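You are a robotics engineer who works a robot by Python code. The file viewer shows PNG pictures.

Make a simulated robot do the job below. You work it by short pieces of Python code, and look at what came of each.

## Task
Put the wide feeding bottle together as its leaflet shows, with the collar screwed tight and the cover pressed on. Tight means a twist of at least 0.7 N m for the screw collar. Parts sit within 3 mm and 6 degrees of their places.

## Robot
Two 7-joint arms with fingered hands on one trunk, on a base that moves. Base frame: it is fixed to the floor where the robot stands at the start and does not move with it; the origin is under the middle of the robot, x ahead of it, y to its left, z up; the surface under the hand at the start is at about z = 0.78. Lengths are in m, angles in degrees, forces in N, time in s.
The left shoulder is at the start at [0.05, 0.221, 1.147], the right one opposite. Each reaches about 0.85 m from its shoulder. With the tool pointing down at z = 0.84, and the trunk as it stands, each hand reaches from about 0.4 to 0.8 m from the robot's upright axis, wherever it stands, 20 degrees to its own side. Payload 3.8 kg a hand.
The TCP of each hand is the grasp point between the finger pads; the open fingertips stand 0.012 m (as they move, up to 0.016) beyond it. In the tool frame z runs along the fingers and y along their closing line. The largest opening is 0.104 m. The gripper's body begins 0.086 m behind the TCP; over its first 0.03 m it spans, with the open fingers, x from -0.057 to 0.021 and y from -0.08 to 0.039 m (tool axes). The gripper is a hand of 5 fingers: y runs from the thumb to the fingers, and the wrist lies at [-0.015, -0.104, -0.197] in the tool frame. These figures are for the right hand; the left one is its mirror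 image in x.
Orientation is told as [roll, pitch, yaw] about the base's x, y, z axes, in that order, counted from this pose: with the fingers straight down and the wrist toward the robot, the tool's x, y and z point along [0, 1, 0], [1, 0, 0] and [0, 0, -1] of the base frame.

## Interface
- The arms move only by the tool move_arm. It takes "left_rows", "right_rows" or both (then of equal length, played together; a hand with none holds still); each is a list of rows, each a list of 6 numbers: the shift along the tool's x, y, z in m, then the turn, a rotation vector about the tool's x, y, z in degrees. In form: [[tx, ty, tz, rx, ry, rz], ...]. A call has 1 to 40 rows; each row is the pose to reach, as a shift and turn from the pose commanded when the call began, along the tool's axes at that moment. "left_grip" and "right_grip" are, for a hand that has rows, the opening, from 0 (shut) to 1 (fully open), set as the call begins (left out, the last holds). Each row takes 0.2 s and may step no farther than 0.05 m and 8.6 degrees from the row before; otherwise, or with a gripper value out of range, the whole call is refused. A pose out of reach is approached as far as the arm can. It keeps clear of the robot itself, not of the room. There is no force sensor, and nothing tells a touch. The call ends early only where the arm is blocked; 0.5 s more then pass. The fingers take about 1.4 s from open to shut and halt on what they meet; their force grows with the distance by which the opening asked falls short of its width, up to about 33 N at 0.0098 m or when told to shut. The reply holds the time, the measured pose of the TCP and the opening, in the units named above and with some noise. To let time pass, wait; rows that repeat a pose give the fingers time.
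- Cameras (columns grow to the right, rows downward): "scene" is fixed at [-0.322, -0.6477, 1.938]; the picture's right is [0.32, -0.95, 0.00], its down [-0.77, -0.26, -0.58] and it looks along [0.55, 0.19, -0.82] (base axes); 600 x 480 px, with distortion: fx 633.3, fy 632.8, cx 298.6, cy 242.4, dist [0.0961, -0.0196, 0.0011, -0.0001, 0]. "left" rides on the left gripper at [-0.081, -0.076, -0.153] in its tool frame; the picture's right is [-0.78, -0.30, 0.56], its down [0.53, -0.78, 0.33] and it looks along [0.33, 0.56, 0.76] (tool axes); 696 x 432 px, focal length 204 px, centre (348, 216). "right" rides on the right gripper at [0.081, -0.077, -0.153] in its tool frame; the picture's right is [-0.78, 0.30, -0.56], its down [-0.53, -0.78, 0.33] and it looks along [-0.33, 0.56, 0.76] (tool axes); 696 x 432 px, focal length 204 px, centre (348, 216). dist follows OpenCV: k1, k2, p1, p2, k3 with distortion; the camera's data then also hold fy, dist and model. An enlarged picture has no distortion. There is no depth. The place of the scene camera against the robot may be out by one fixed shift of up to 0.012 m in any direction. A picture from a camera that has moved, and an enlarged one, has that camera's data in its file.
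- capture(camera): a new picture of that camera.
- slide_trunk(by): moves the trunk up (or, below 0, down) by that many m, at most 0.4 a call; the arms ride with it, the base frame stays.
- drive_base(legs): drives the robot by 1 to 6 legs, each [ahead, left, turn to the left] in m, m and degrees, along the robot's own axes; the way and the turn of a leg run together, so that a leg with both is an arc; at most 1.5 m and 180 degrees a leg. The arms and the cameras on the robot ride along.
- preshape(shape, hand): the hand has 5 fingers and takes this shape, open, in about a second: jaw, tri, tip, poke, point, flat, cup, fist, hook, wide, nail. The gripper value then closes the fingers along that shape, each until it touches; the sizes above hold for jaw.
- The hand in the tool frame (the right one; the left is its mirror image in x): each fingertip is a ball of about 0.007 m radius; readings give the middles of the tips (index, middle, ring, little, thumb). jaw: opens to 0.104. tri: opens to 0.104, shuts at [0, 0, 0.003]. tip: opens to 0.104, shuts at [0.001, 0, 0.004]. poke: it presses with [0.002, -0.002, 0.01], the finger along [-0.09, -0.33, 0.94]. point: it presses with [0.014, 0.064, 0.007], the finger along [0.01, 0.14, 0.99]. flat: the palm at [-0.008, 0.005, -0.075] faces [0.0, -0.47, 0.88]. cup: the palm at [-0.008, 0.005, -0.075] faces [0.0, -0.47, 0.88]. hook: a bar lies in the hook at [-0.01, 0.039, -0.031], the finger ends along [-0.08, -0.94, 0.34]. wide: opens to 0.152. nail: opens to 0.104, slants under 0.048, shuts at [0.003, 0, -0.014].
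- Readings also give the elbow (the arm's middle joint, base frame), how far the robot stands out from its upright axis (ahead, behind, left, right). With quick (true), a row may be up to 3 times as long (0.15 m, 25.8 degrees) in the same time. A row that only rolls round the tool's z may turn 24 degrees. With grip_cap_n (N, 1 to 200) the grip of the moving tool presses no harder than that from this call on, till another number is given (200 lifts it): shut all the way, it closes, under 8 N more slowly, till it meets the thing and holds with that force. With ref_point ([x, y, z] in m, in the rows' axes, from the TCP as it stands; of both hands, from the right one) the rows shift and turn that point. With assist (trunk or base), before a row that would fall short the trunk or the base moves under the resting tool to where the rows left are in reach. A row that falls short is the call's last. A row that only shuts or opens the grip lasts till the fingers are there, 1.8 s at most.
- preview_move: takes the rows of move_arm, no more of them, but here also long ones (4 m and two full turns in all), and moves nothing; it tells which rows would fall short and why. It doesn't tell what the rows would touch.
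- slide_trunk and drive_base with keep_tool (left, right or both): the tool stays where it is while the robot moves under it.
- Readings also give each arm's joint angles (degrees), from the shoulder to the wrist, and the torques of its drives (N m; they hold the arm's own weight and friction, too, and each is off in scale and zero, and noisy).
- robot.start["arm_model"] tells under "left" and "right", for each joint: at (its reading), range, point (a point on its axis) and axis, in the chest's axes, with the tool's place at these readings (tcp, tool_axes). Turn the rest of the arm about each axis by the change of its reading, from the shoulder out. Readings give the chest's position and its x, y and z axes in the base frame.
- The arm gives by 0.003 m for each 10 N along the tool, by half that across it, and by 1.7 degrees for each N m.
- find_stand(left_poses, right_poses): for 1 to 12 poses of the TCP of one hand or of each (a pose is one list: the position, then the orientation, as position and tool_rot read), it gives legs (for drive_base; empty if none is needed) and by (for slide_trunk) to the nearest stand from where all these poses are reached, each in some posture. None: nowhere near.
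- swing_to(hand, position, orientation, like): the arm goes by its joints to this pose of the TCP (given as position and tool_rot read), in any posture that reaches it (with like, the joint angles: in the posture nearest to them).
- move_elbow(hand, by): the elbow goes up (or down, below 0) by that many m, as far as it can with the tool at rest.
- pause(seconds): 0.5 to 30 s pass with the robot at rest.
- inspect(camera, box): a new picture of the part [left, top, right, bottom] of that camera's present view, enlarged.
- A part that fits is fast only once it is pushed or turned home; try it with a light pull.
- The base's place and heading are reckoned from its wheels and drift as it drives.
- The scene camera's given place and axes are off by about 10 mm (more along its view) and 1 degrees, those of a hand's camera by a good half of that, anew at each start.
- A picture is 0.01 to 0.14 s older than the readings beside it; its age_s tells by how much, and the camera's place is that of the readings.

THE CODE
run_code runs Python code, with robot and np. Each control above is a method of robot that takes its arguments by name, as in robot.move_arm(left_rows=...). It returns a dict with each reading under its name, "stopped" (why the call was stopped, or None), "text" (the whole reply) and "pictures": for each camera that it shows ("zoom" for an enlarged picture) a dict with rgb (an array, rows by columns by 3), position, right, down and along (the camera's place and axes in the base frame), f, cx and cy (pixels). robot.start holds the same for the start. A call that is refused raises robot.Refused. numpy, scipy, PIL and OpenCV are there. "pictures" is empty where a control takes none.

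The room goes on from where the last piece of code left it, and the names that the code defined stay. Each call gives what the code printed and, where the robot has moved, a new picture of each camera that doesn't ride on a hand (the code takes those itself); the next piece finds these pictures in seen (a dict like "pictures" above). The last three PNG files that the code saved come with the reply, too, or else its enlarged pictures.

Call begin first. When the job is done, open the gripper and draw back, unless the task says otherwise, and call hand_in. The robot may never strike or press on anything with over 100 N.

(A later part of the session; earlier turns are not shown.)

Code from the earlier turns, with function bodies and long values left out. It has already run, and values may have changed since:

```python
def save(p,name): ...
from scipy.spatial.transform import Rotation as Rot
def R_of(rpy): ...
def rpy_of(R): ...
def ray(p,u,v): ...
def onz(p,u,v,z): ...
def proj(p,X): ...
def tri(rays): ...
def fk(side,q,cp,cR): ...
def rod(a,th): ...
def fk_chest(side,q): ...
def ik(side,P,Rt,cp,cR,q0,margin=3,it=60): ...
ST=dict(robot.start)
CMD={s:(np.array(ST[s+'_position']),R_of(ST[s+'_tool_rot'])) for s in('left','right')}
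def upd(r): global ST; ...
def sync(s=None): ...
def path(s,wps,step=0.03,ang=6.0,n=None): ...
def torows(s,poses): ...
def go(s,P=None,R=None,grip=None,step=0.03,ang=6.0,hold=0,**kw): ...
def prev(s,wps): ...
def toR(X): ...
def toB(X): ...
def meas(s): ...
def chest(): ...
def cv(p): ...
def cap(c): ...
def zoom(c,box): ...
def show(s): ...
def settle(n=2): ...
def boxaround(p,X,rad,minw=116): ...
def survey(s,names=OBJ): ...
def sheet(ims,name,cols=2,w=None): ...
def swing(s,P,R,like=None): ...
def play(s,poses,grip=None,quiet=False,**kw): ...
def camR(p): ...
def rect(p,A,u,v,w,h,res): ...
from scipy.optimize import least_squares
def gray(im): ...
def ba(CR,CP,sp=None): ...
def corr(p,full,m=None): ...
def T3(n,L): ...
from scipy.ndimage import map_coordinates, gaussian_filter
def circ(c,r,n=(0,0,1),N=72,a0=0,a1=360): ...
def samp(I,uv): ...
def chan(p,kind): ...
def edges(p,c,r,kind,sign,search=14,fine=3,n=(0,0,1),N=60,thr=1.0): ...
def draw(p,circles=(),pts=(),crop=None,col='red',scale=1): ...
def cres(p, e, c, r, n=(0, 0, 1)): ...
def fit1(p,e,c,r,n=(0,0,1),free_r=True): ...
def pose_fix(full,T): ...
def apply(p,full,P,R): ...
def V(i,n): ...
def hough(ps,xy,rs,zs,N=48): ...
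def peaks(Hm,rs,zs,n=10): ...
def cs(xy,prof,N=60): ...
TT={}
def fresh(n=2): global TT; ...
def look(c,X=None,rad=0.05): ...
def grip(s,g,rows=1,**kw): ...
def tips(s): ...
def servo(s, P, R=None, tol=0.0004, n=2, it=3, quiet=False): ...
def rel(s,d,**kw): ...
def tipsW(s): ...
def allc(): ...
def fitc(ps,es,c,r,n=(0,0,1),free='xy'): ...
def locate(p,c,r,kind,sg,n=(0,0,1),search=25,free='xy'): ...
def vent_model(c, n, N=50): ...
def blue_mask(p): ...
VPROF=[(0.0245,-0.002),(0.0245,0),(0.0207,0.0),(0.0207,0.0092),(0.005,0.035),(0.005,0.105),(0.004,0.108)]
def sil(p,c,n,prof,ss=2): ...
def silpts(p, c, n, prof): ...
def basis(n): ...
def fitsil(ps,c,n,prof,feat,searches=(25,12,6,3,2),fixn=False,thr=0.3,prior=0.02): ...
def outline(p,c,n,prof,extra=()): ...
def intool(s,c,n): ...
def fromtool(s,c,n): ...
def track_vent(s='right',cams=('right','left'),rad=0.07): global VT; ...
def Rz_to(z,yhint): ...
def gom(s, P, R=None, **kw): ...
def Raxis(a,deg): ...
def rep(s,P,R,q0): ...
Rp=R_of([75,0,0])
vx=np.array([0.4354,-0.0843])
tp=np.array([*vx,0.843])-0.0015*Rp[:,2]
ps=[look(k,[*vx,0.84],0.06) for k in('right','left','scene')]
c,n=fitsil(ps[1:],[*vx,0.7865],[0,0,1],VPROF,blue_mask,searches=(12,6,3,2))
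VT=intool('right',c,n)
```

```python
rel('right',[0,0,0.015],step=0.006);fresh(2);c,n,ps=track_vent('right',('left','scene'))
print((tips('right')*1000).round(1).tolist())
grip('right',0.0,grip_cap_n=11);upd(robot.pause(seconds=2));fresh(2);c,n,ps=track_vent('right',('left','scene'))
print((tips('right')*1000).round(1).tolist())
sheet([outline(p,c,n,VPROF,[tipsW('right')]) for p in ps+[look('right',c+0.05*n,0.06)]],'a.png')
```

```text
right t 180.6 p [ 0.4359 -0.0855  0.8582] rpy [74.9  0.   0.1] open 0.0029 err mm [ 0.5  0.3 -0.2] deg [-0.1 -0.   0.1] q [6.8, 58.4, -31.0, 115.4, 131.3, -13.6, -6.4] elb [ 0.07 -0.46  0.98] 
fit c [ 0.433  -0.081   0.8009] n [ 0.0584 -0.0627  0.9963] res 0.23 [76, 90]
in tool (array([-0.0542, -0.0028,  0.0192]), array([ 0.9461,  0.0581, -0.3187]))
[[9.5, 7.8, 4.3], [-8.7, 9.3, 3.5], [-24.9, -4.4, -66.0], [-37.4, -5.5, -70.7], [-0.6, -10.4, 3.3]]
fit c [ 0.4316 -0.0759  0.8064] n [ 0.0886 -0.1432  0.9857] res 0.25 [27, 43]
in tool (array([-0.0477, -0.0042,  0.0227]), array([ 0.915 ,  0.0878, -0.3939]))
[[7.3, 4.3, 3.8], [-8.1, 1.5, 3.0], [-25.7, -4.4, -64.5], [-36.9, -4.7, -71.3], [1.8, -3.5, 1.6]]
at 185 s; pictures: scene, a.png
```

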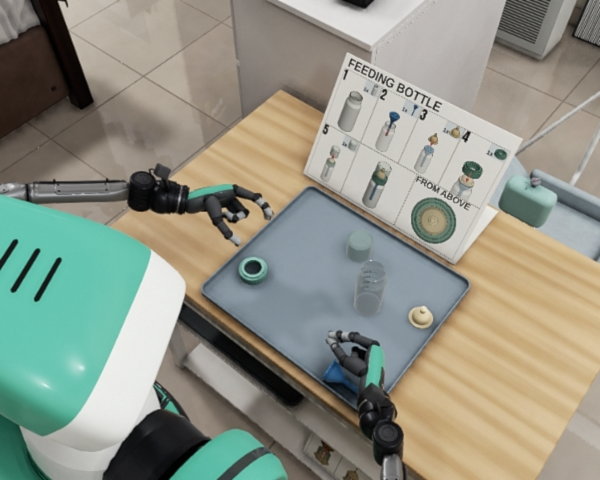

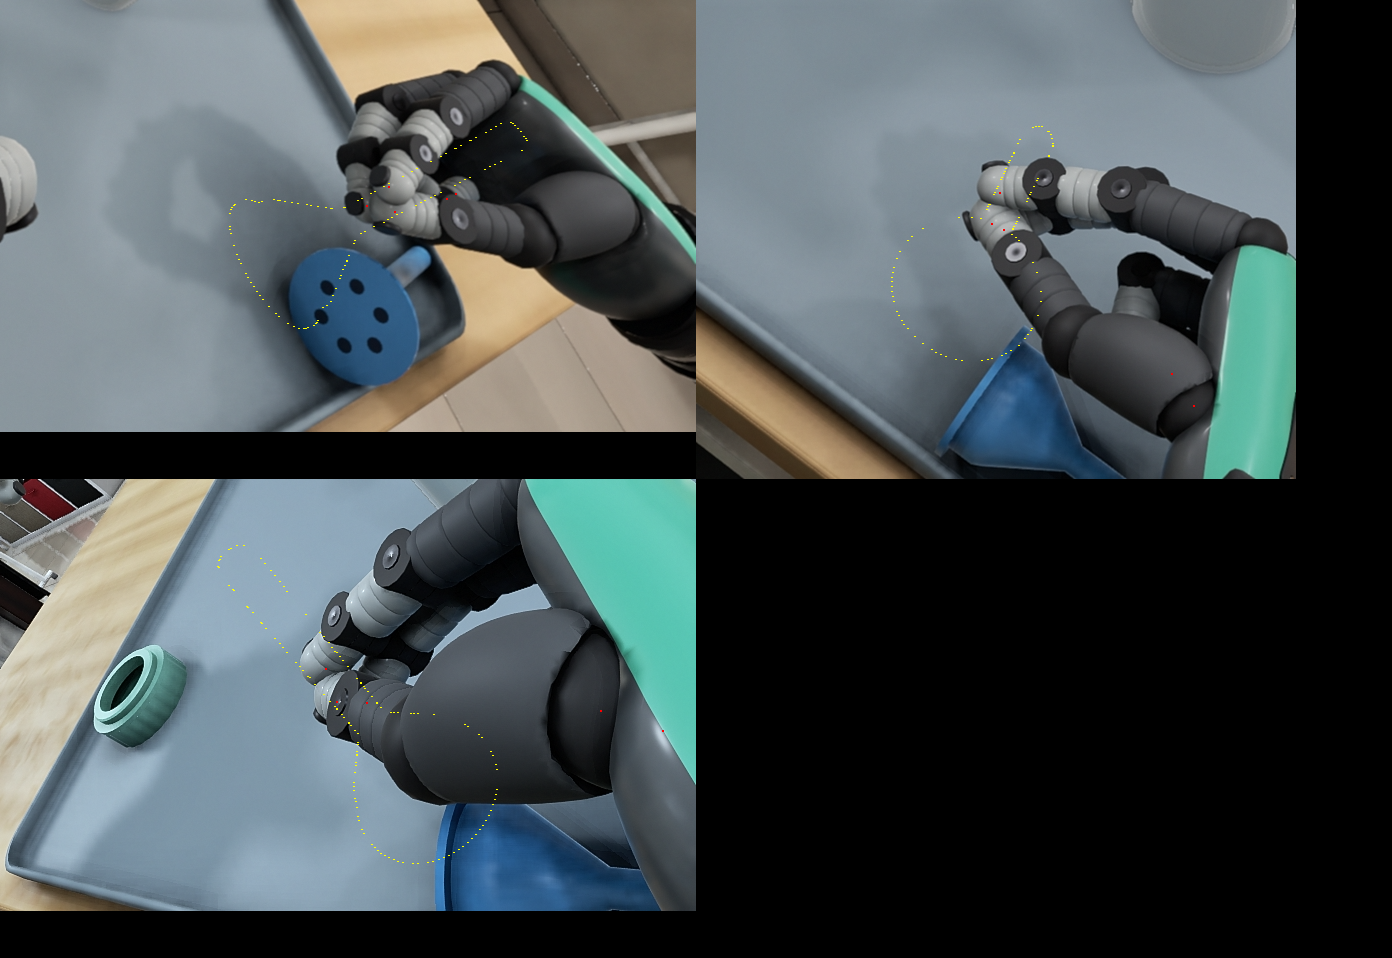

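```python
rel('right',[0,0,0.08],step=0.02)
go('right',[0.47,-0.24,0.97],[40,0,10],grip=0.5);fresh(3)
ps=[look(k,[0.41,-0.14,0.80],0.08) for k in('right','left','scene')]
sheet([p['rgb'] for p in ps]+[draw(look('scene',[0.55,-0.03,0.8],0.22),allc())],'a.png')
```

```text
right t 186.3 p [ 0.4359 -0.0861  0.9375] rpy [74.8  0.   0.1] open 0.0 err mm [ 0.5 -0.3 -0.9] deg [-0.2 -0.   0.1] q [18.7, 72.8, -37.4, 126.1, 130.6, -6.4, 9.4] elb [ 0.09 -0.49  1.05] 
right t 188.2 p [ 0.4706 -0.2398  0.9687] rpy [39.9  0.1 10. ] open 0.0511 err mm [ 0.6  0.2 -1.3] deg [-0.1  0.1  0. ] q [36.4, 87.3, -32.5, 114.6, 115.5, -41.4, 15.8] elb [ 0.08 -0.51  1.13]
at 190 s; pictures: scene, a.png
```

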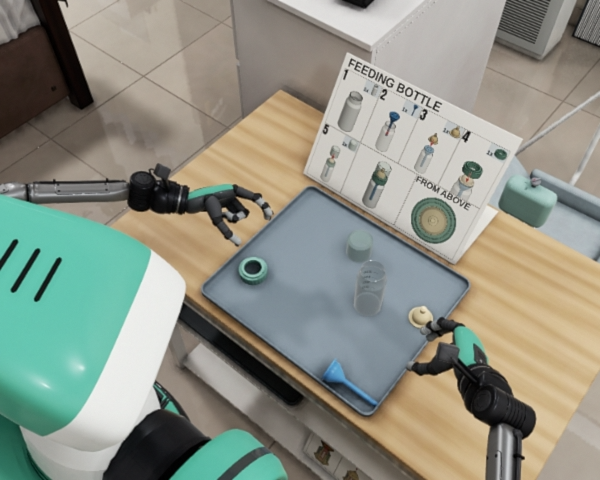

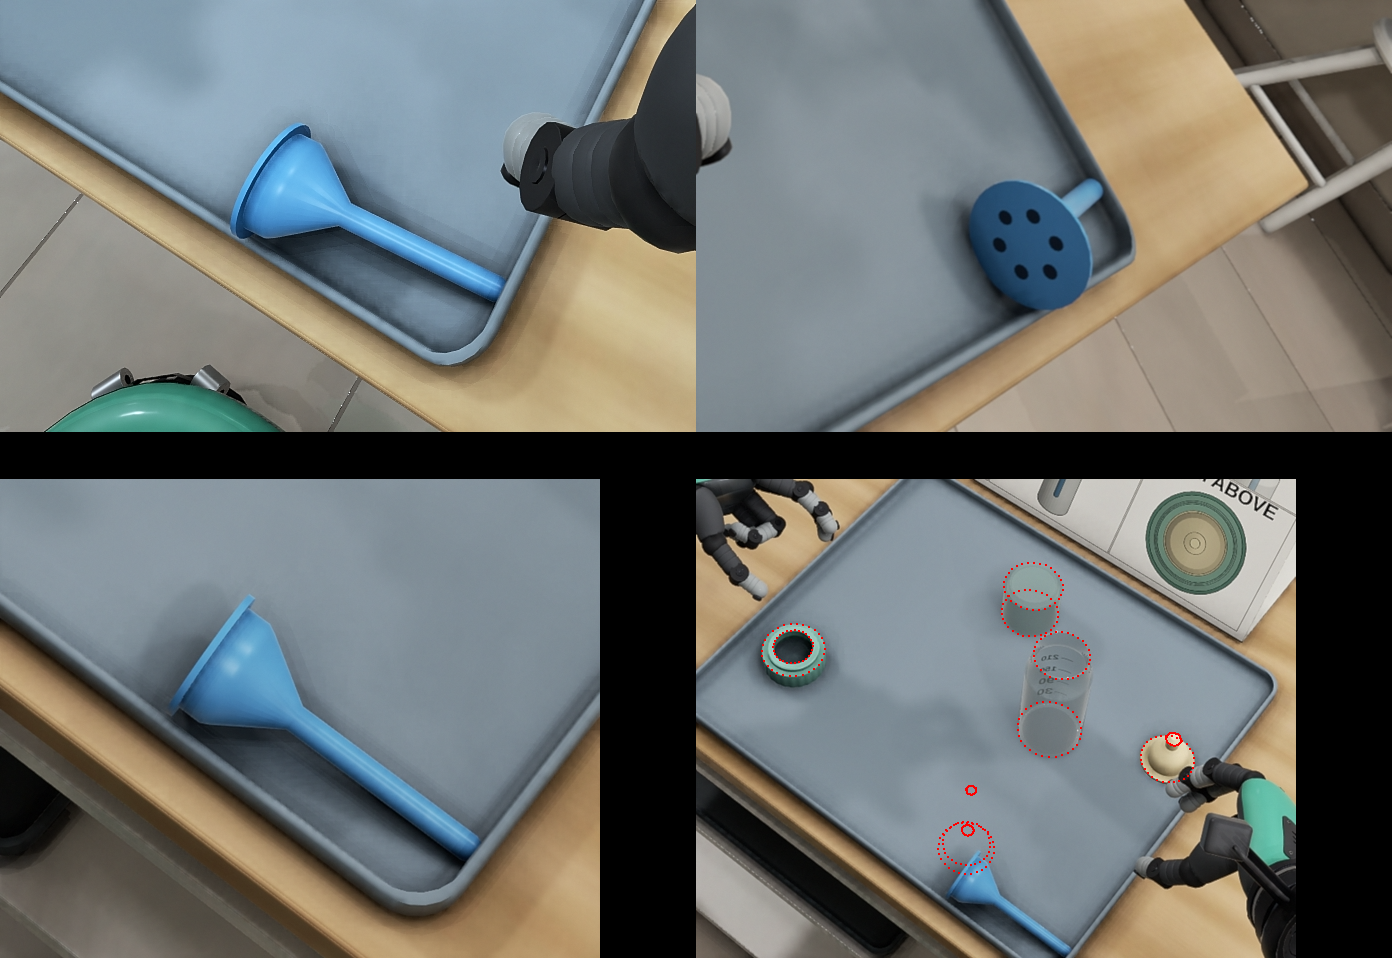

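```python
a,_=tri([ray(ps[0],272,180),ray(ps[2],215,655-479)]);b,_=tri([ray(ps[0],497,289),ray(ps[2],470,846-479),ray(ps[1],1093-696,189)]);print(a,b,np.linalg.norm(a-b))
c,n=fitsil(ps,a,b-a,VPROF,blue_mask)
VW=(c,n)
im=[outline(p,c,n,VPROF) for p in ps]
# tray rim
print(tri([ray(ps[0],440,358),ray(ps[2],415,897-479),ray(ps[1],1130-696,258)]))
upd(robot.preshape(shape='tip',hand='right'))
for g in(0.6,0.5,0.4,0.35):
    grip('right',g);fresh(1);print(g,ST['right_opening'],(tips('right')*1000).round(1).tolist())
p=look('left',TT['right'][0],0.06);im.append(draw(p,[tipsW('right')]))
p=look('scene',TT['right'][0],0.06);im.append(draw(p,[tipsW('right')]))
sheet(im,'a.png',cols=3,w=640)
```

```text
[ 0.4063 -0.1048  0.8112] [ 0.4146 -0.2083  0.7913] 0.10578044345878551
fit c [ 0.4057 -0.1039  0.8088] n [ 0.0934 -0.9798 -0.177 ] res 0.2 [77, 40, 64]
(array([ 0.3848, -0.2032,  0.7949]), [np.float64(0.0015496443710870866), np.float64(0.0033382194257825584), np.float64(0.003040733944683078)])
0.6 0.0617 [[0.2, 38.1, 3.9], [-9.1, -4.3, -46.7], [-25.5, -7.0, -55.8], [-35.9, -7.5, -61.6], [0.6, -39.3, 2.9]]
0.5 0.0518 [[0.2, 31.6, 4.0], [-9.1, -4.3, -46.7], [-25.5, -7.4, -55.2], [-35.9, -7.5, -61.6], [-0.3, -33.9, 3.6]]
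0.4 0.0413 [[0.0, 27.4, 4.0], [-9.1, -4.3, -46.7], [-25.5, -7.4, -55.2], [-35.9, -8.3, -60.1], [0.5, -28.6, 3.2]]
0.35 0.0359 [[0.0, 25.2, 3.7], [-9.1, -4.3, -46.7], [-24.8, -6.9, -55.0], [-36.3, -8.3, -61.2], [0.1, -25.6, 3.1]]
at 197 s; pictures: scene, a.png
```

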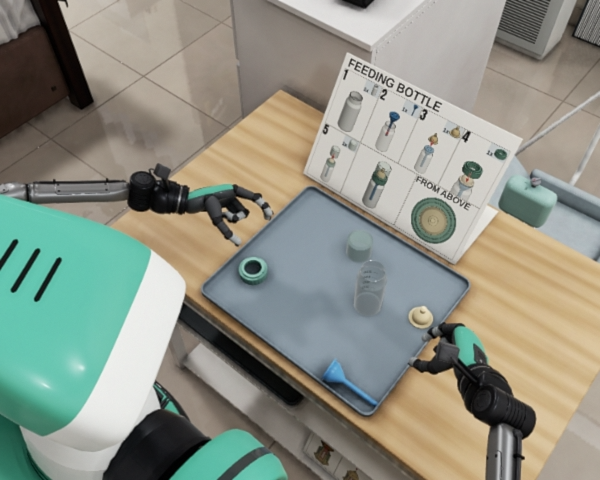

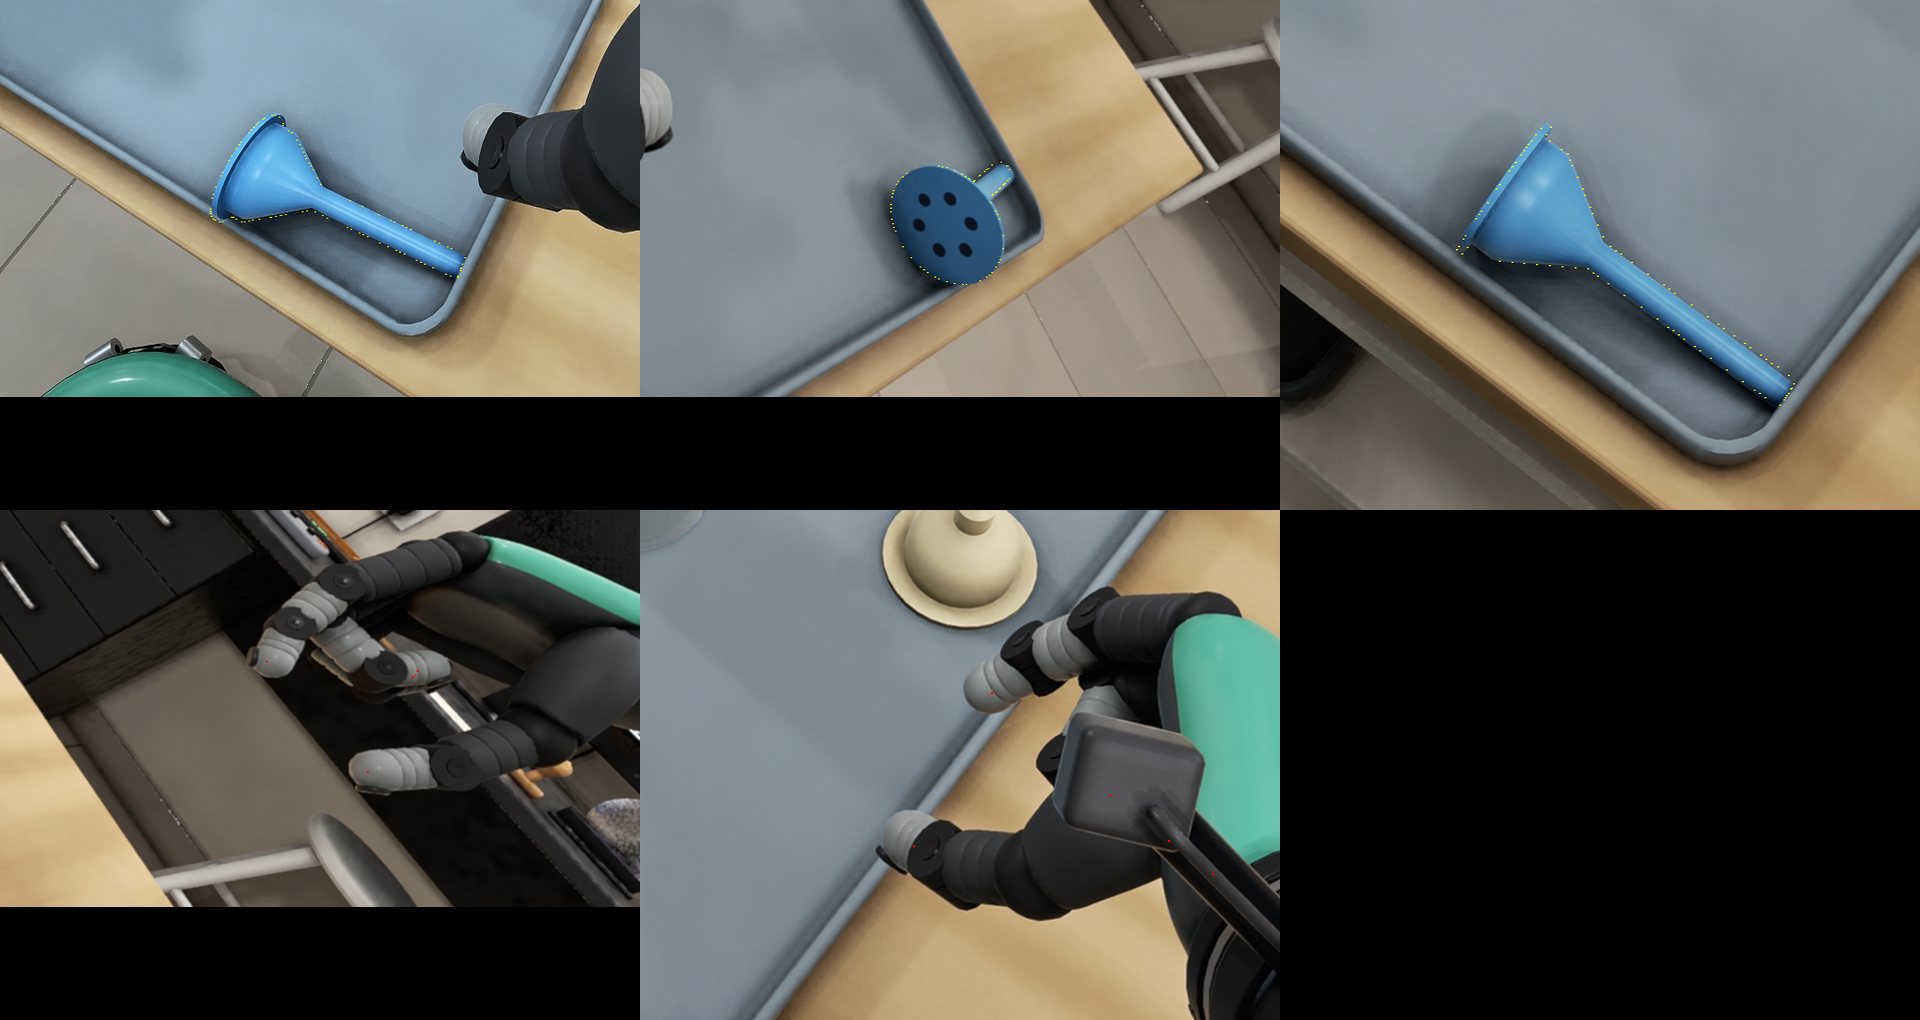

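```python
c,n=VW
Rg=Rz_to([0,0,-1],np.array([-n[1],n[0],0.]));print(rpy_of(Rg))
Pg=c+0.0053*n+np.array([0,0,0.0036])
prev('right',[(Pg+[0,0,0.08],Rg),(Pg,Rg)])
go('right',Pg+[0,0,0.07],Rg,grip=0.6);fresh(2)
ps=[look(k,c+0.04*n,0.07) for k in('right','left')]
c,n=fitsil(ps,c,n,VPROF,blue_mask,searches=(12,6,3,2))
sheet([outline(p,c,n,VPROF,[tipsW('right')]) for p in ps],'a.png')
```

```text
[0.     0.     5.4449]
every row is in reach
right fingertips at the last pose, as now bent (base frame): [[0.21, -0.566, 0.807], [0.179, -0.566, 0.858], [0.172, -0.581, 0.866], [0.168, -0.591, 0.873], [0.161, -0.551, 0.808]]
right t 199.0 p [ 0.4061 -0.1092  0.8827] rpy [0.2 0.  5.6] open 0.0613 err mm [-0.  -0.1  1.3] deg [0.2 0.  0.2] q [50.7, 52.4, -56.7, 138.7, 32.0, -90.0, 64.7] elb [ 0.19 -0.44  1.  ] 
fit c [ 0.4052 -0.1032  0.8088] n [ 0.0791 -0.9788 -0.1891] res 0.12 [88, 48]
at 200 s; pictures: scene, a.png
```

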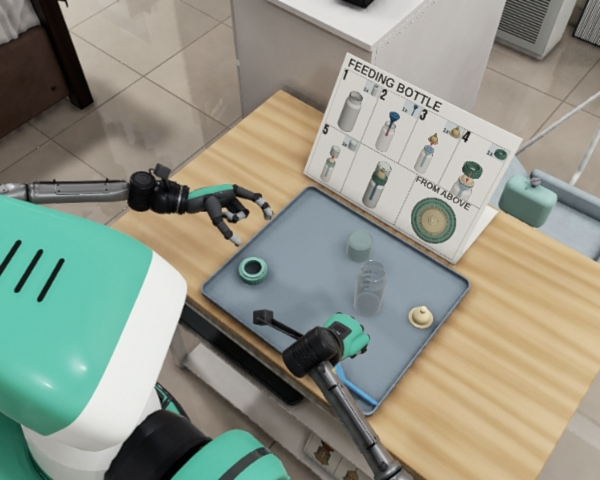

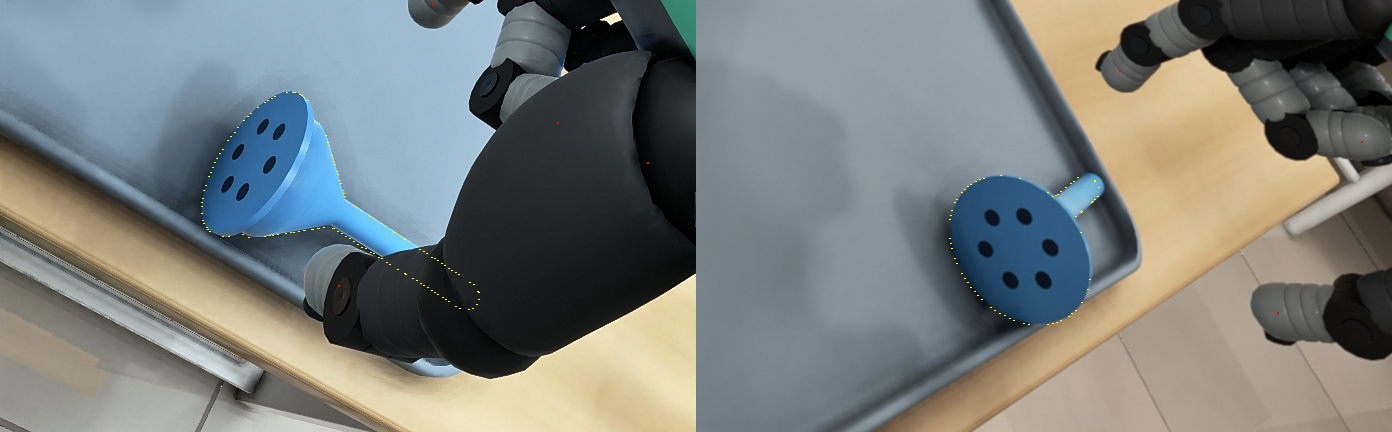

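```python
c=(c+VW[0])/2;n=(n+VW[1]);n/=np.linalg.norm(n);VW=(c,n)
Rg=Rz_to([0,0,-1],np.array([-n[1],n[0],0.]));Pg=c+0.0053*n+np.array([0,0,0.0036])
go('right',Pg,Rg,step=0.012,grip=0.52);fresh(3)
ps=[look(k,c+0.02*n,0.055) for k in('right','left')]
c,n=fitsil(ps,c,n,VPROF,blue_mask,searches=(8,4,3,2))
def tips_in(c,n,s='right',idx=(0,4)):
    w=tipsW(s)[list(idx)]-c;h=w@n;rad=w-h[:,None]*n;print('h mm',(h*1000).round(1),'radial mm',(rad*1000).round(1).tolist(),'r',(np.linalg.norm(rad,axis=1)*1000).round(1))
tips_in(c,n);print('pinch pt in tool',intool('right',c+0.0053*n,n))
sheet([outline(p,c,n,VPROF,[tipsW('right')]) for p in ps+[look('scene',c,0.06)]],'a.png')
```

```text
right t 201.6 p [ 0.4081 -0.11    0.8127] rpy [0.1 0.1 4.9] open 0.0533 err mm [ 2.2 -1.3  1.3] deg [ 0.1  0.1 -0.1] q [43.8, 52.8, -63.2, 133.6, 20.9, -80.9, 66.9] elb [ 0.17 -0.43  0.99] 
fit c [ 0.4054 -0.102   0.8098] n [ 0.0932 -0.9878 -0.1249] res 0.13 [40, 54]
h mm [8.4 7.3] radial mm [[35.1, 3.4, -0.5], [-33.7, -3.3, 0.7]] r [35.3 33.9]
pinch pt in tool (array([ 0.0029, -0.0018,  0.0034]), array([-0.9924,  0.0088,  0.1231]))
at 203 s; pictures: scene, a.png
```

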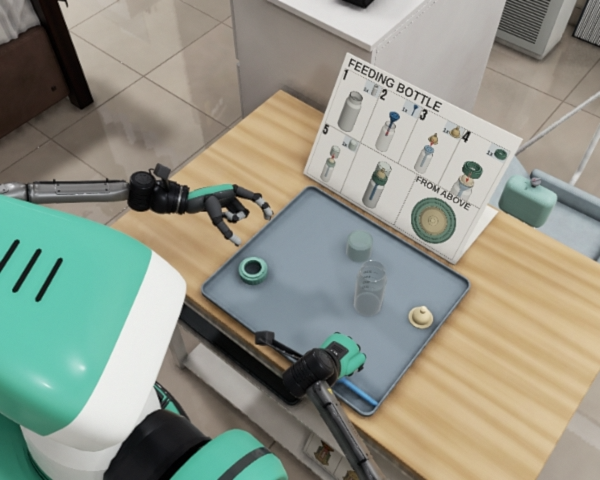

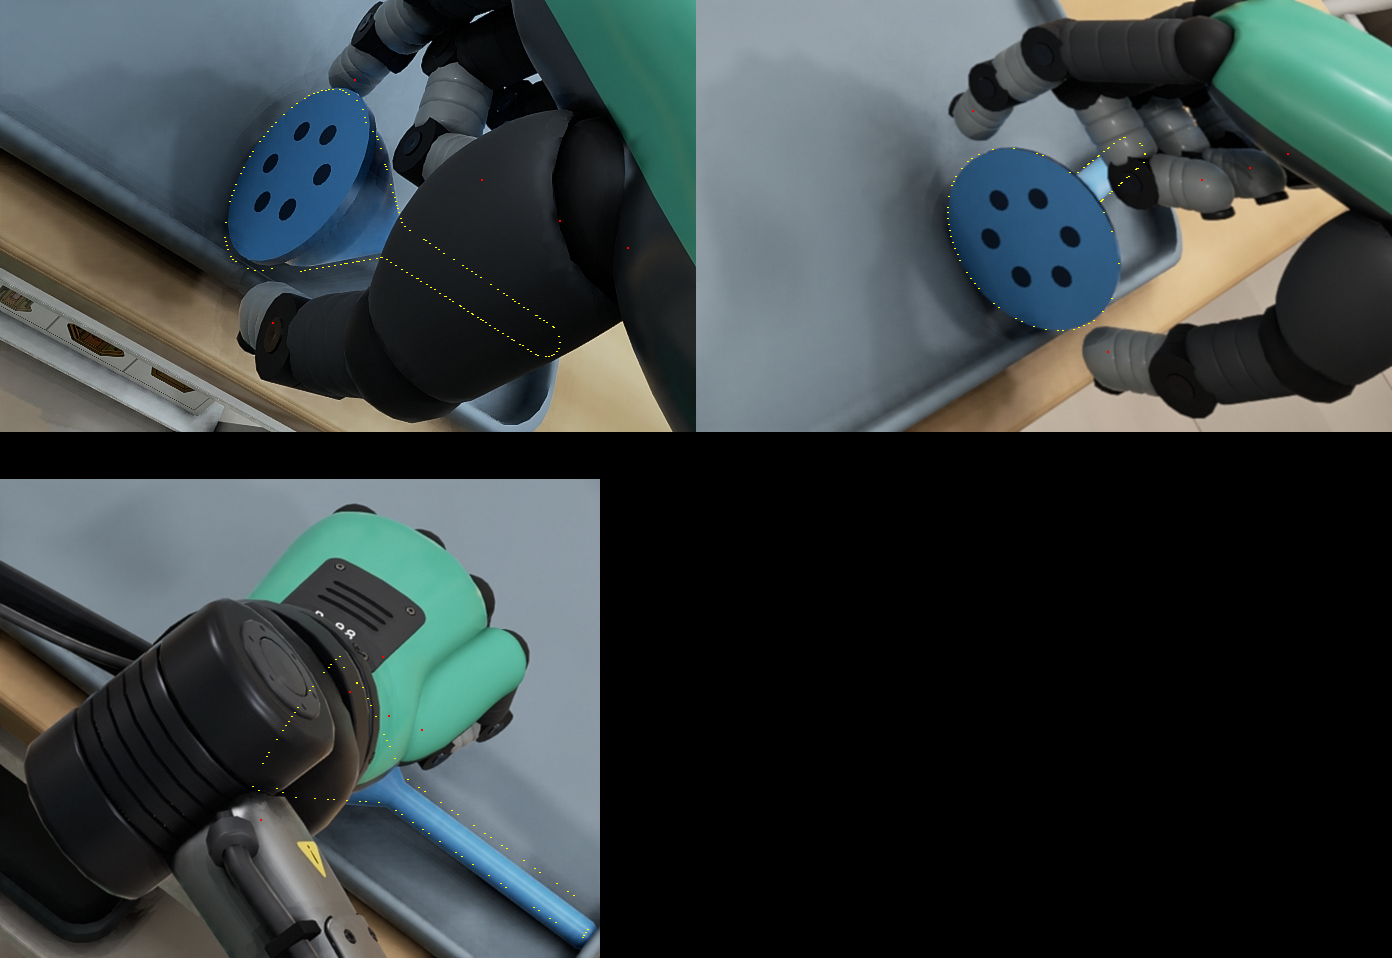

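```python
n=VW[1]
for p,uv in((ps[0],(294.5,168.4)),(ps[1],(333.5,238))):
    X=onz(p,*uv,0.8092);print(p['cam'],X+0.002*n,'pinch in tool',intool('right',X+0.0073*n,n)[0])
X,e=tri([ray(ps[0],294.5,168.4),ray(ps[1],333.5,238)]);print(X+0.002*n,e,intool('right',X+0.0073*n,n)[0])
print(VW,intool('right',VW[0]+0.0053*n,n),TT['right'][0],CMD['right'][0])
# fingertip vs reading check with a tight zoom
sheet([draw(look('left',tipsW('right')[i],0.02),[circ(tipsW('right')[i],0.007,n=(0.2,1,0.5))]) for i in(0,4)],'a.png')
```

```text
right [ 0.4077 -0.1033  0.8088] pinch in tool [0.0015 0.0003 0.0047]
left [ 0.4051 -0.1043  0.8088] pinch in tool [ 0.0007 -0.0024  0.0047]
[ 0.4058 -0.102   0.811 ] [np.float64(0.0007898389329168456), np.float64(0.0007898389329170061)] [ 0.003  -0.0014  0.0026]
(array([ 0.4054, -0.1035,  0.8088]), array([ 0.0863, -0.9793, -0.183 ])) (array([ 0.0014, -0.0019,  0.0048]), array([-0.9834,  0.0026,  0.1813])) [ 0.408  -0.11    0.8126] [ 0.4059 -0.1087  0.8114]
at 203 s; pictures: a.png
```

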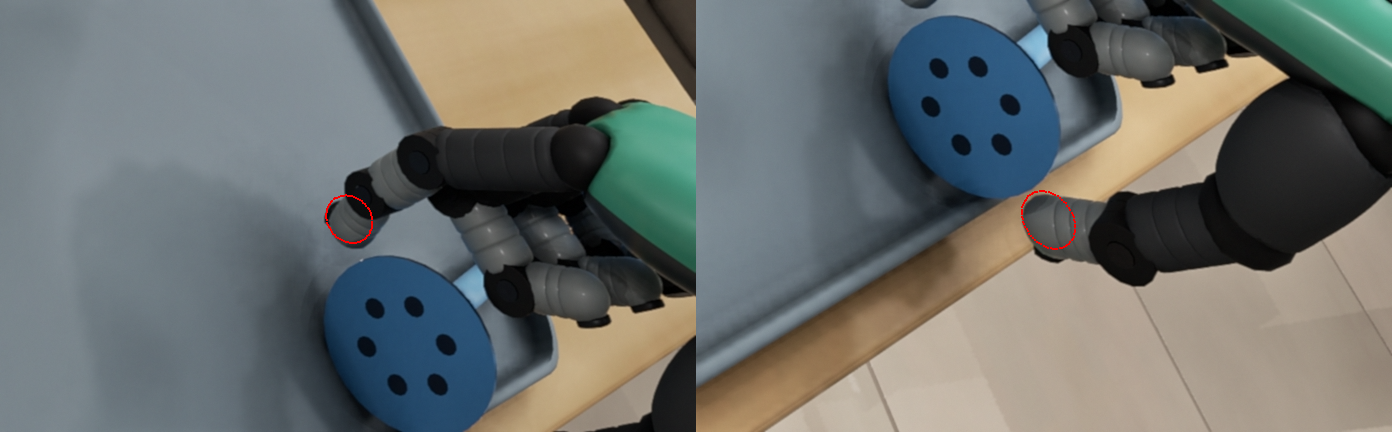

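```python
Rr=CMD['right'][1]
go('right',CMD['right'][0]+Rr@np.array([0.0016,-0.0005,0.0006]),None,hold=1)
grip('right',0.46);grip('right',0.0,grip_cap_n=5);fresh(2)
print(ST['right_opening'],(tips('right')*1000).round(1).tolist())
c,n=VW
ps=[look(k,c+0.02*n,0.055) for k in('right','left','scene')]
sheet([outline(p,c,n,VPROF,[tipsW('right')]) for p in ps],'a.png')
```

```text
right t 203.8 p [ 0.4067 -0.1074  0.811 ] rpy [0.1 0.1 5. ] open 0.0533 err mm [ 1.5 -0.2  0.2] deg [ 0.1  0.1 -0. ] q [43.8, 52.4, -63.4, 133.5, 20.6, -81.2, 67.0] elb [ 0.18 -0.43  0.99] 
0.0384 [[-0.6, 26.2, 3.9], [-8.8, -4.6, -53.0], [-24.8, -5.5, -60.2], [-36.1, -6.6, -66.1], [0.1, -27.1, 2.7]]
at 207 s; pictures: scene, a.png
```

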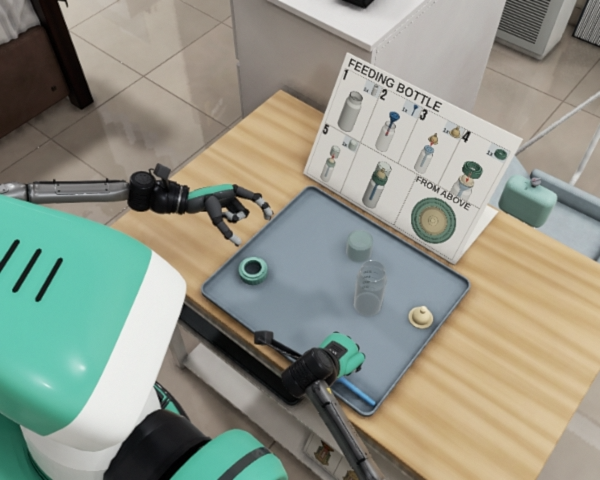

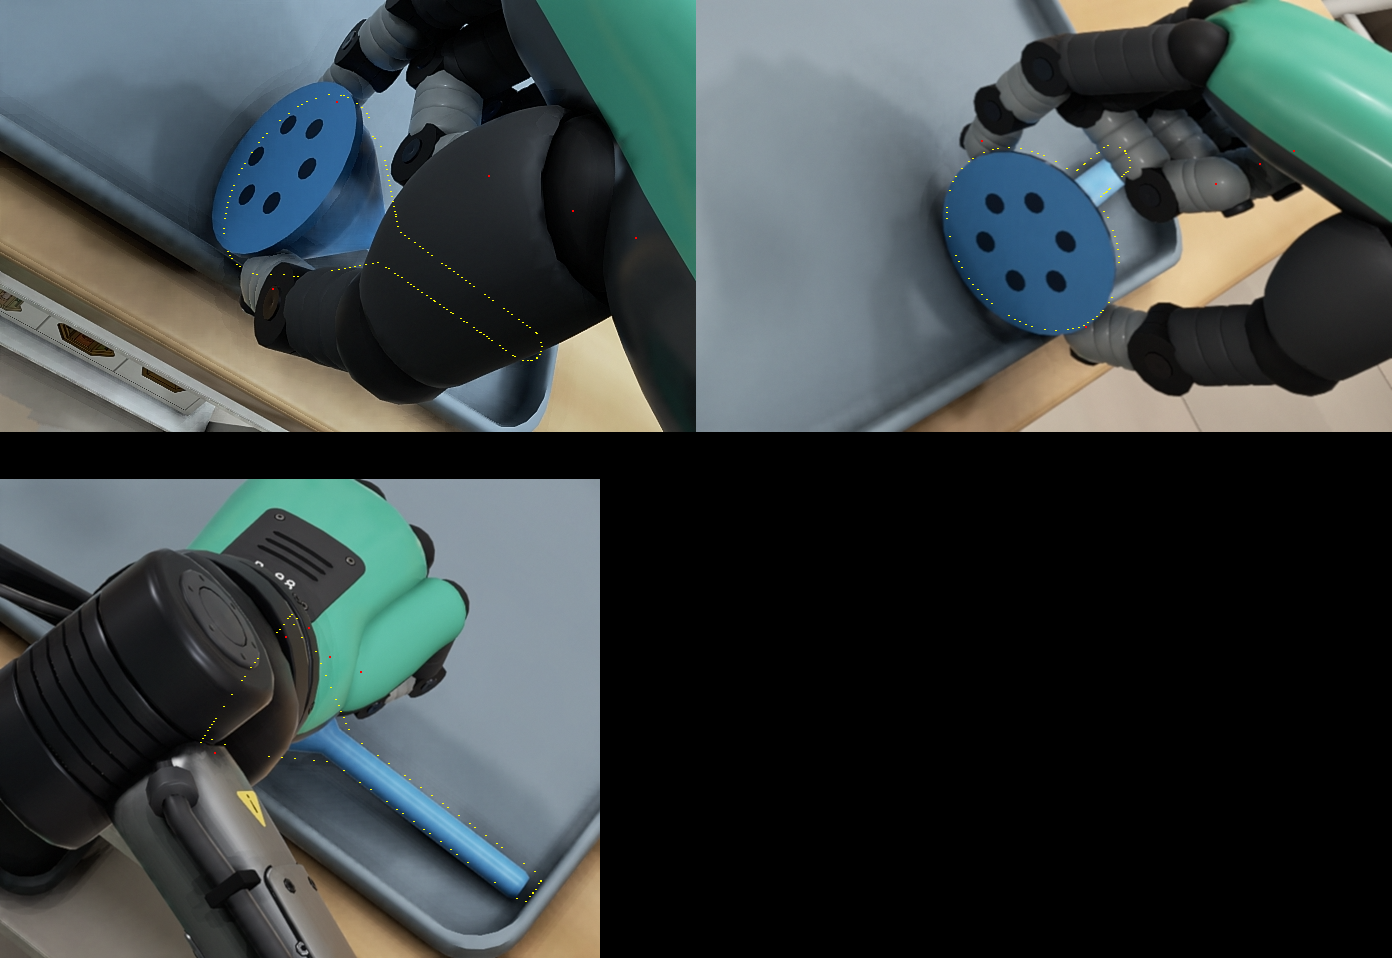

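```python
from scipy import ndimage as ndi
def holes(p):
    f=p['rgb'].astype(float);b=gaussian_filter(f[...,2],1);m=blue_mask(p)
    big=ndi.grey_closing(b,size=(35,35));bm=gaussian_filter(m,6)
    lab,k=ndi.label((b<0.5*big)&(bm>0.3));out=[]
    for i,sl in enumerate(ndi.find_objects(lab)):
        M=lab==i+1;a=M.sum()
        if 25<a<900:
            ring=ndi.binary_dilation(M,iterations=5)&~ndi.binary_dilation(M,iterations=3)
            if np.percentile(m[ring],10)>0.28 and b[ring].std()<0.15*b[ring].mean(): out.append(ndi.center_of_mass(M)[::-1])
    return np.array(out)
Pz=VW[0]+0.02*VW[1]
for i in range(3):
    p=look('right',CMD['right'][0],0.05);h=holes(p)
    Xc=np.mean([TT['right'][1].T@ray(p,*uv)[1] for uv in h],0);print(len(h),Xc/Xc[2]*165,(tips('right')[[0,4]]*1000).round(1).tolist())
    fresh(3)
save(p,'a.png')
```

```text
6 [-73.479   78.4492 165.    ] [[-0.6, 26.2, 3.9], [0.1, -27.1, 2.7]]
6 [-73.4996  78.4298 165.    ] [[-0.6, 26.2, 3.9], [0.1, -27.1, 2.7]]
6 [-73.485   78.4506 165.    ] [[-0.6, 26.2, 3.9], [0.1, -27.1, 2.7]]
at 211 s; pictures: scene, a.png
```

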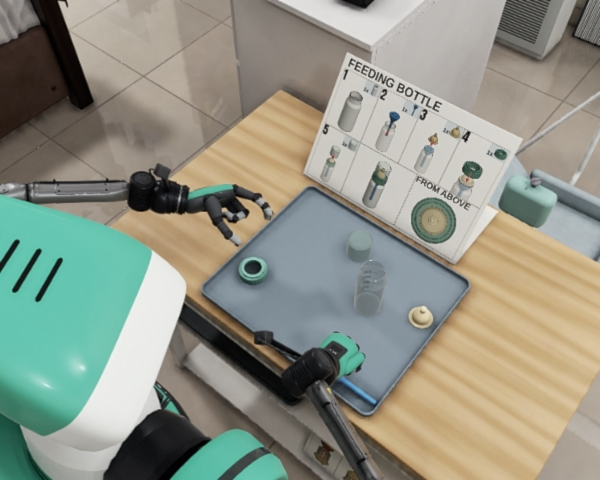

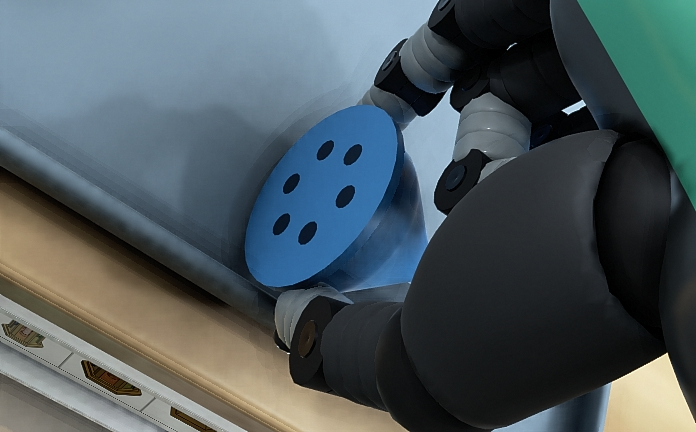

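```python
def onplane(p,uv,c,n):
    o,d=ray(p,*uv);return o+d*((c-o)@n)/(d@n)
c=VW[0]-0.004*VW[1];n=VW[1]
Xh=np.array([onplane(p,uv,c-0.002*n,n) for uv in h]);print(np.linalg.norm(Xh-Xh.mean(0),axis=1),Xh.mean(0),c)
RH=np.linalg.norm(Xh-Xh.mean(0),axis=1).mean()
def hole_pose(ps,c,n):
    hs=[(p,holes(p)) for p in ps];hs=[(p,h) for p,h in hs if len(h)>=5]
    if not hs: print('no holes');return c,n
    B=basis(n);f0=c-0.002*n
    X=np.array([onplane(hs[0][0],uv,f0,n) for uv in hs[0][1]]);f0=X.mean(0) if len(X)==6 else f0
    a0=np.angle(np.exp(6j*np.arctan2((X-f0)@B[:,1],(X-f0)@B[:,0])).mean())/6
    def un(x): return f0+x[:3]/1000,Rot.from_rotvec((x[3]*B[:,0]+x[4]*B[:,1])*0.02).as_matrix()@B
    def f(x):
        cc,BB=un(x);a=a0+x[5]*0.05+np.arange(6)*np.pi/3;P=cc+RH*(np.cos(a)[:,None]*BB[:,0]+np.sin(a)[:,None]*BB[:,1]);r=[]
        for p,h in hs:
            d=h[:,None]-proj(p,P)[None];j=(d**2).sum(2).argmin(1);r.append(d[np.arange(len(h)),j].ravel())
        return np.r_[np.concatenate(r),x*0.01]
    o=least_squares(f,np.zeros(6));cc,BB=un(o.x);return cc+0.002*BB[:,2],BB[:,2]
def track2(save_=True):
    global VT
    fresh(1);c,n=fromtool('right',*VT);p=look('right',c+0.005*n,0.045);c,n=hole_pose([p],c,n);VT=intool('right',c,n)
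    print('vent in tool mm',(VT[0]*1000).round(1),VT[1].round(3),'world',c,n,'tips',(tips('right')[[0,4]]*1000).round(1).tolist())
    if save_: sheet([outline(q,c,n,VPROF) for q in(p,look('left',c+0.04*n,0.08),look('scene',c+0.04*n,0.08))],'a.png')
    return c,n
VT=intool('right',c,n);track2(False)
rel('right',[0.004,0.003,0.008],step=0.004,quiet=True);track2(False)
rel('right',[0.03,0.02,0.004],step=0.008);c,n=track2()
```

```text
[0.0117 0.0121 0.0119 0.012  0.0121 0.0118] [ 0.4072 -0.0972  0.8087] [ 0.4051 -0.0996  0.8095]
vent in tool mm [8.4 0.6 2.1] [-0.984  0.009  0.178] world [ 0.4065 -0.0989  0.809 ] [ 0.0941 -0.9788 -0.1817] tips [[-0.6, 26.2, 3.9], [-0.8, -26.7, 2.8]]
vent in tool mm [8.7 0.4 1.7] [-0.981 -0.002  0.193] world [ 0.4099 -0.0965  0.817 ] [ 0.083  -0.9771 -0.196 ] tips [[-0.6, 26.2, 3.9], [0.9, -27.1, 3.1]]
right t 214.8 p [ 0.4406 -0.0843  0.8223] rpy [0.1 0.2 5. ] open 0.0379 err mm [ 1.3 -0.1 -0.5] deg [ 0.1  0.2 -0. ] q [47.9, 44.8, -62.5, 126.6, 22.9, -83.6, 63.9] elb [ 0.2  -0.41  0.98] 
vent in tool mm [8.1 0.2 1.8] [-0.98  -0.015  0.2  ] world [ 0.44   -0.0762  0.8204] [ 0.0698 -0.9766 -0.2034] tips [[-0.6, 26.2, 3.9], [-0.3, -26.6, 2.7]]
at 215 s; pictures: scene, a.png
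```

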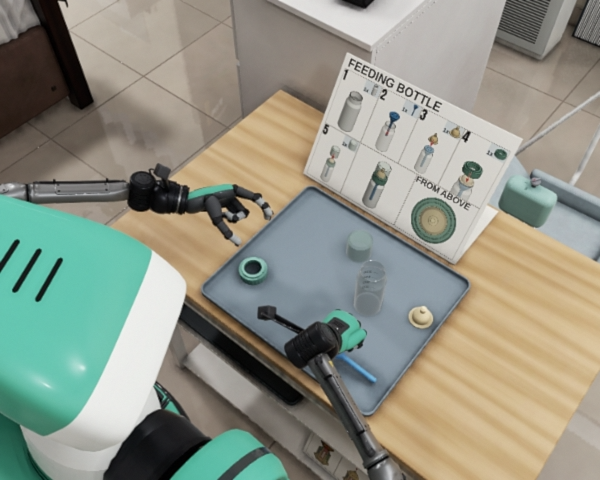

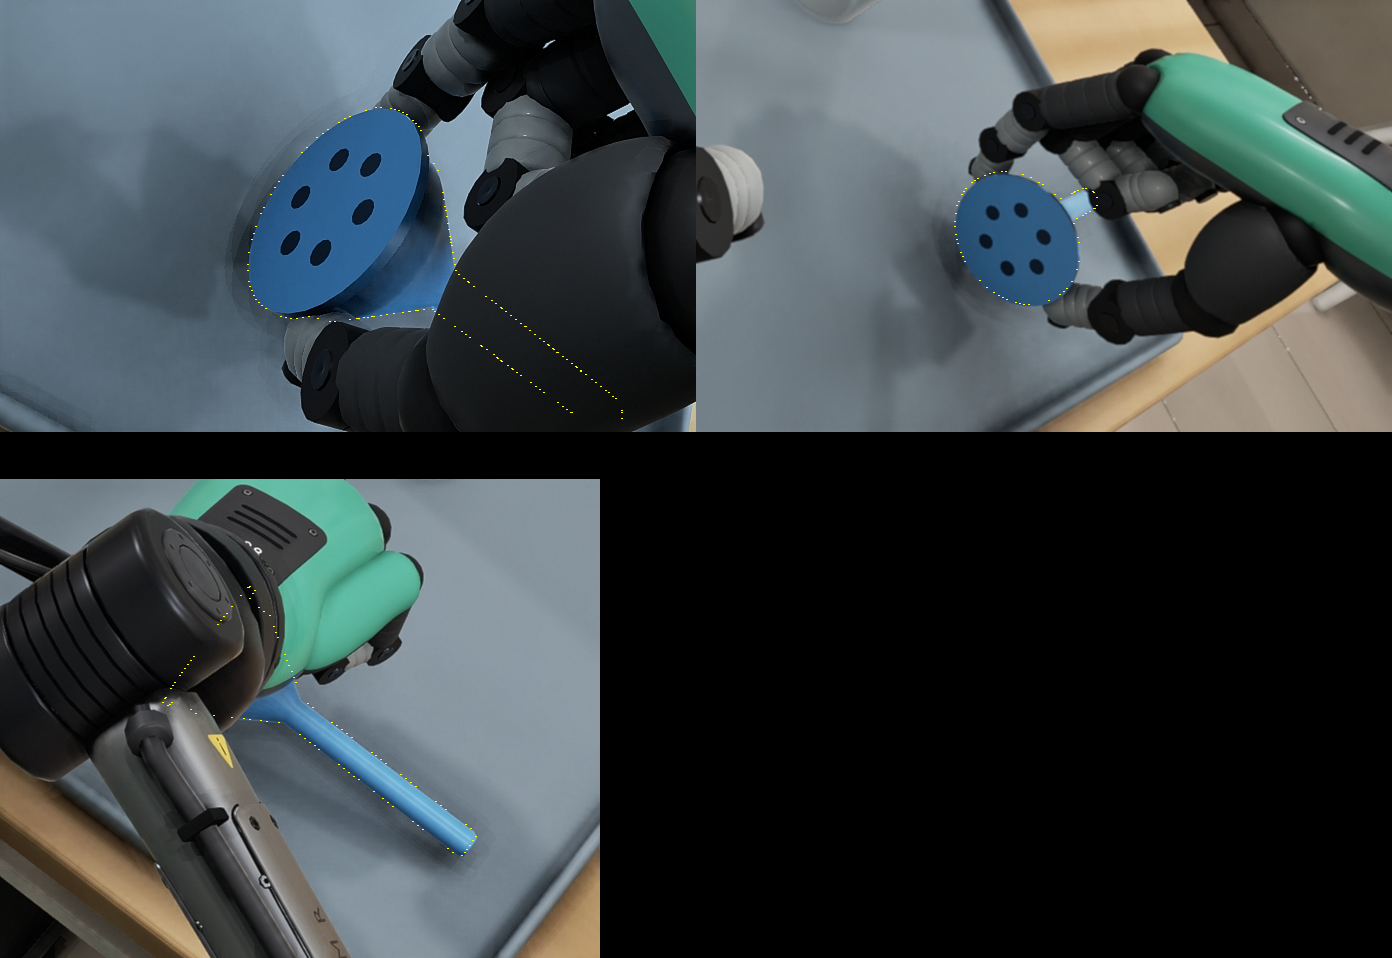

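```python
def Ralign(a,b):
    a=np.array(a,float)/np.linalg.norm(a);b=np.array(b,float)/np.linalg.norm(b);ax=np.cross(a,b);s=np.linalg.norm(ax)
    return np.eye(3) if s<1e-9 else Rot.from_rotvec(ax/s*np.arctan2(s,a@b)).as_matrix()
for roll,z in((25,0.865),(52,0.897),(78,0.908)):
    go('right',[0.46,-0.085,z],[roll,0,5],step=0.012,ang=4);c,n=track2(roll==78)
    assert abs(VT[0][0]-0.008)<0.003
```

```text
right t 217.0 p [ 0.4605 -0.0856  0.8627] rpy [25.2 -0.1  5.2] open 0.0365 err mm [ 0.5 -0.6 -2.3] deg [ 0.2 -0.1  0.2] q [41.3, 56.3, -48.5, 126.3, 43.5, -58.0, 64.1] elb [ 0.16 -0.45  1.01] 
vent in tool mm [8.8 0.1 1.9] [-0.98  -0.015  0.197] world [ 0.4597 -0.0767  0.8648] [ 0.06   -0.8008 -0.596 ] tips [[-0.6, 26.2, 3.9], [-0.3, -26.6, 2.7]]
right t 219.4 p [ 0.4618 -0.0855  0.8968] rpy [52.2  0.   5.1] open 0.0365 err mm [ 1.8 -0.5 -0.2] deg [0.2 0.  0.1] q [33.6, 65.9, -43.6, 122.2, 72.5, -28.4, 54.4] elb [ 0.13 -0.48  1.03] 
vent in tool mm [9.4 0.5 2.2] [-0.978 -0.048  0.201] world [ 0.4615 -0.0778  0.9026] [-0.0099 -0.4436 -0.8962] tips [[-0.6, 26.2, 3.9], [1.4, -27.2, 2.5]]
right t 221.7 p [ 0.4616 -0.085   0.9084] rpy [77.7  0.   5.2] open 0.0363 err mm [ 1.6 -0.   0.4] deg [-0.3 -0.   0.2] q [14.0, 55.9, -27.6, 112.9, 123.6, -24.1, 7.3] elb [ 0.09 -0.45  0.97] 
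no holes
vent in tool mm [9.4 0.5 2.2] [-0.978 -0.048  0.201] world [ 0.4618 -0.0806  0.9169] [-0.0465 -0.0165 -0.9988] tips [[-0.6, 26.2, 3.9], [0.0, -26.7, 2.9]]
at 222 s; pictures: scene, a.png
```

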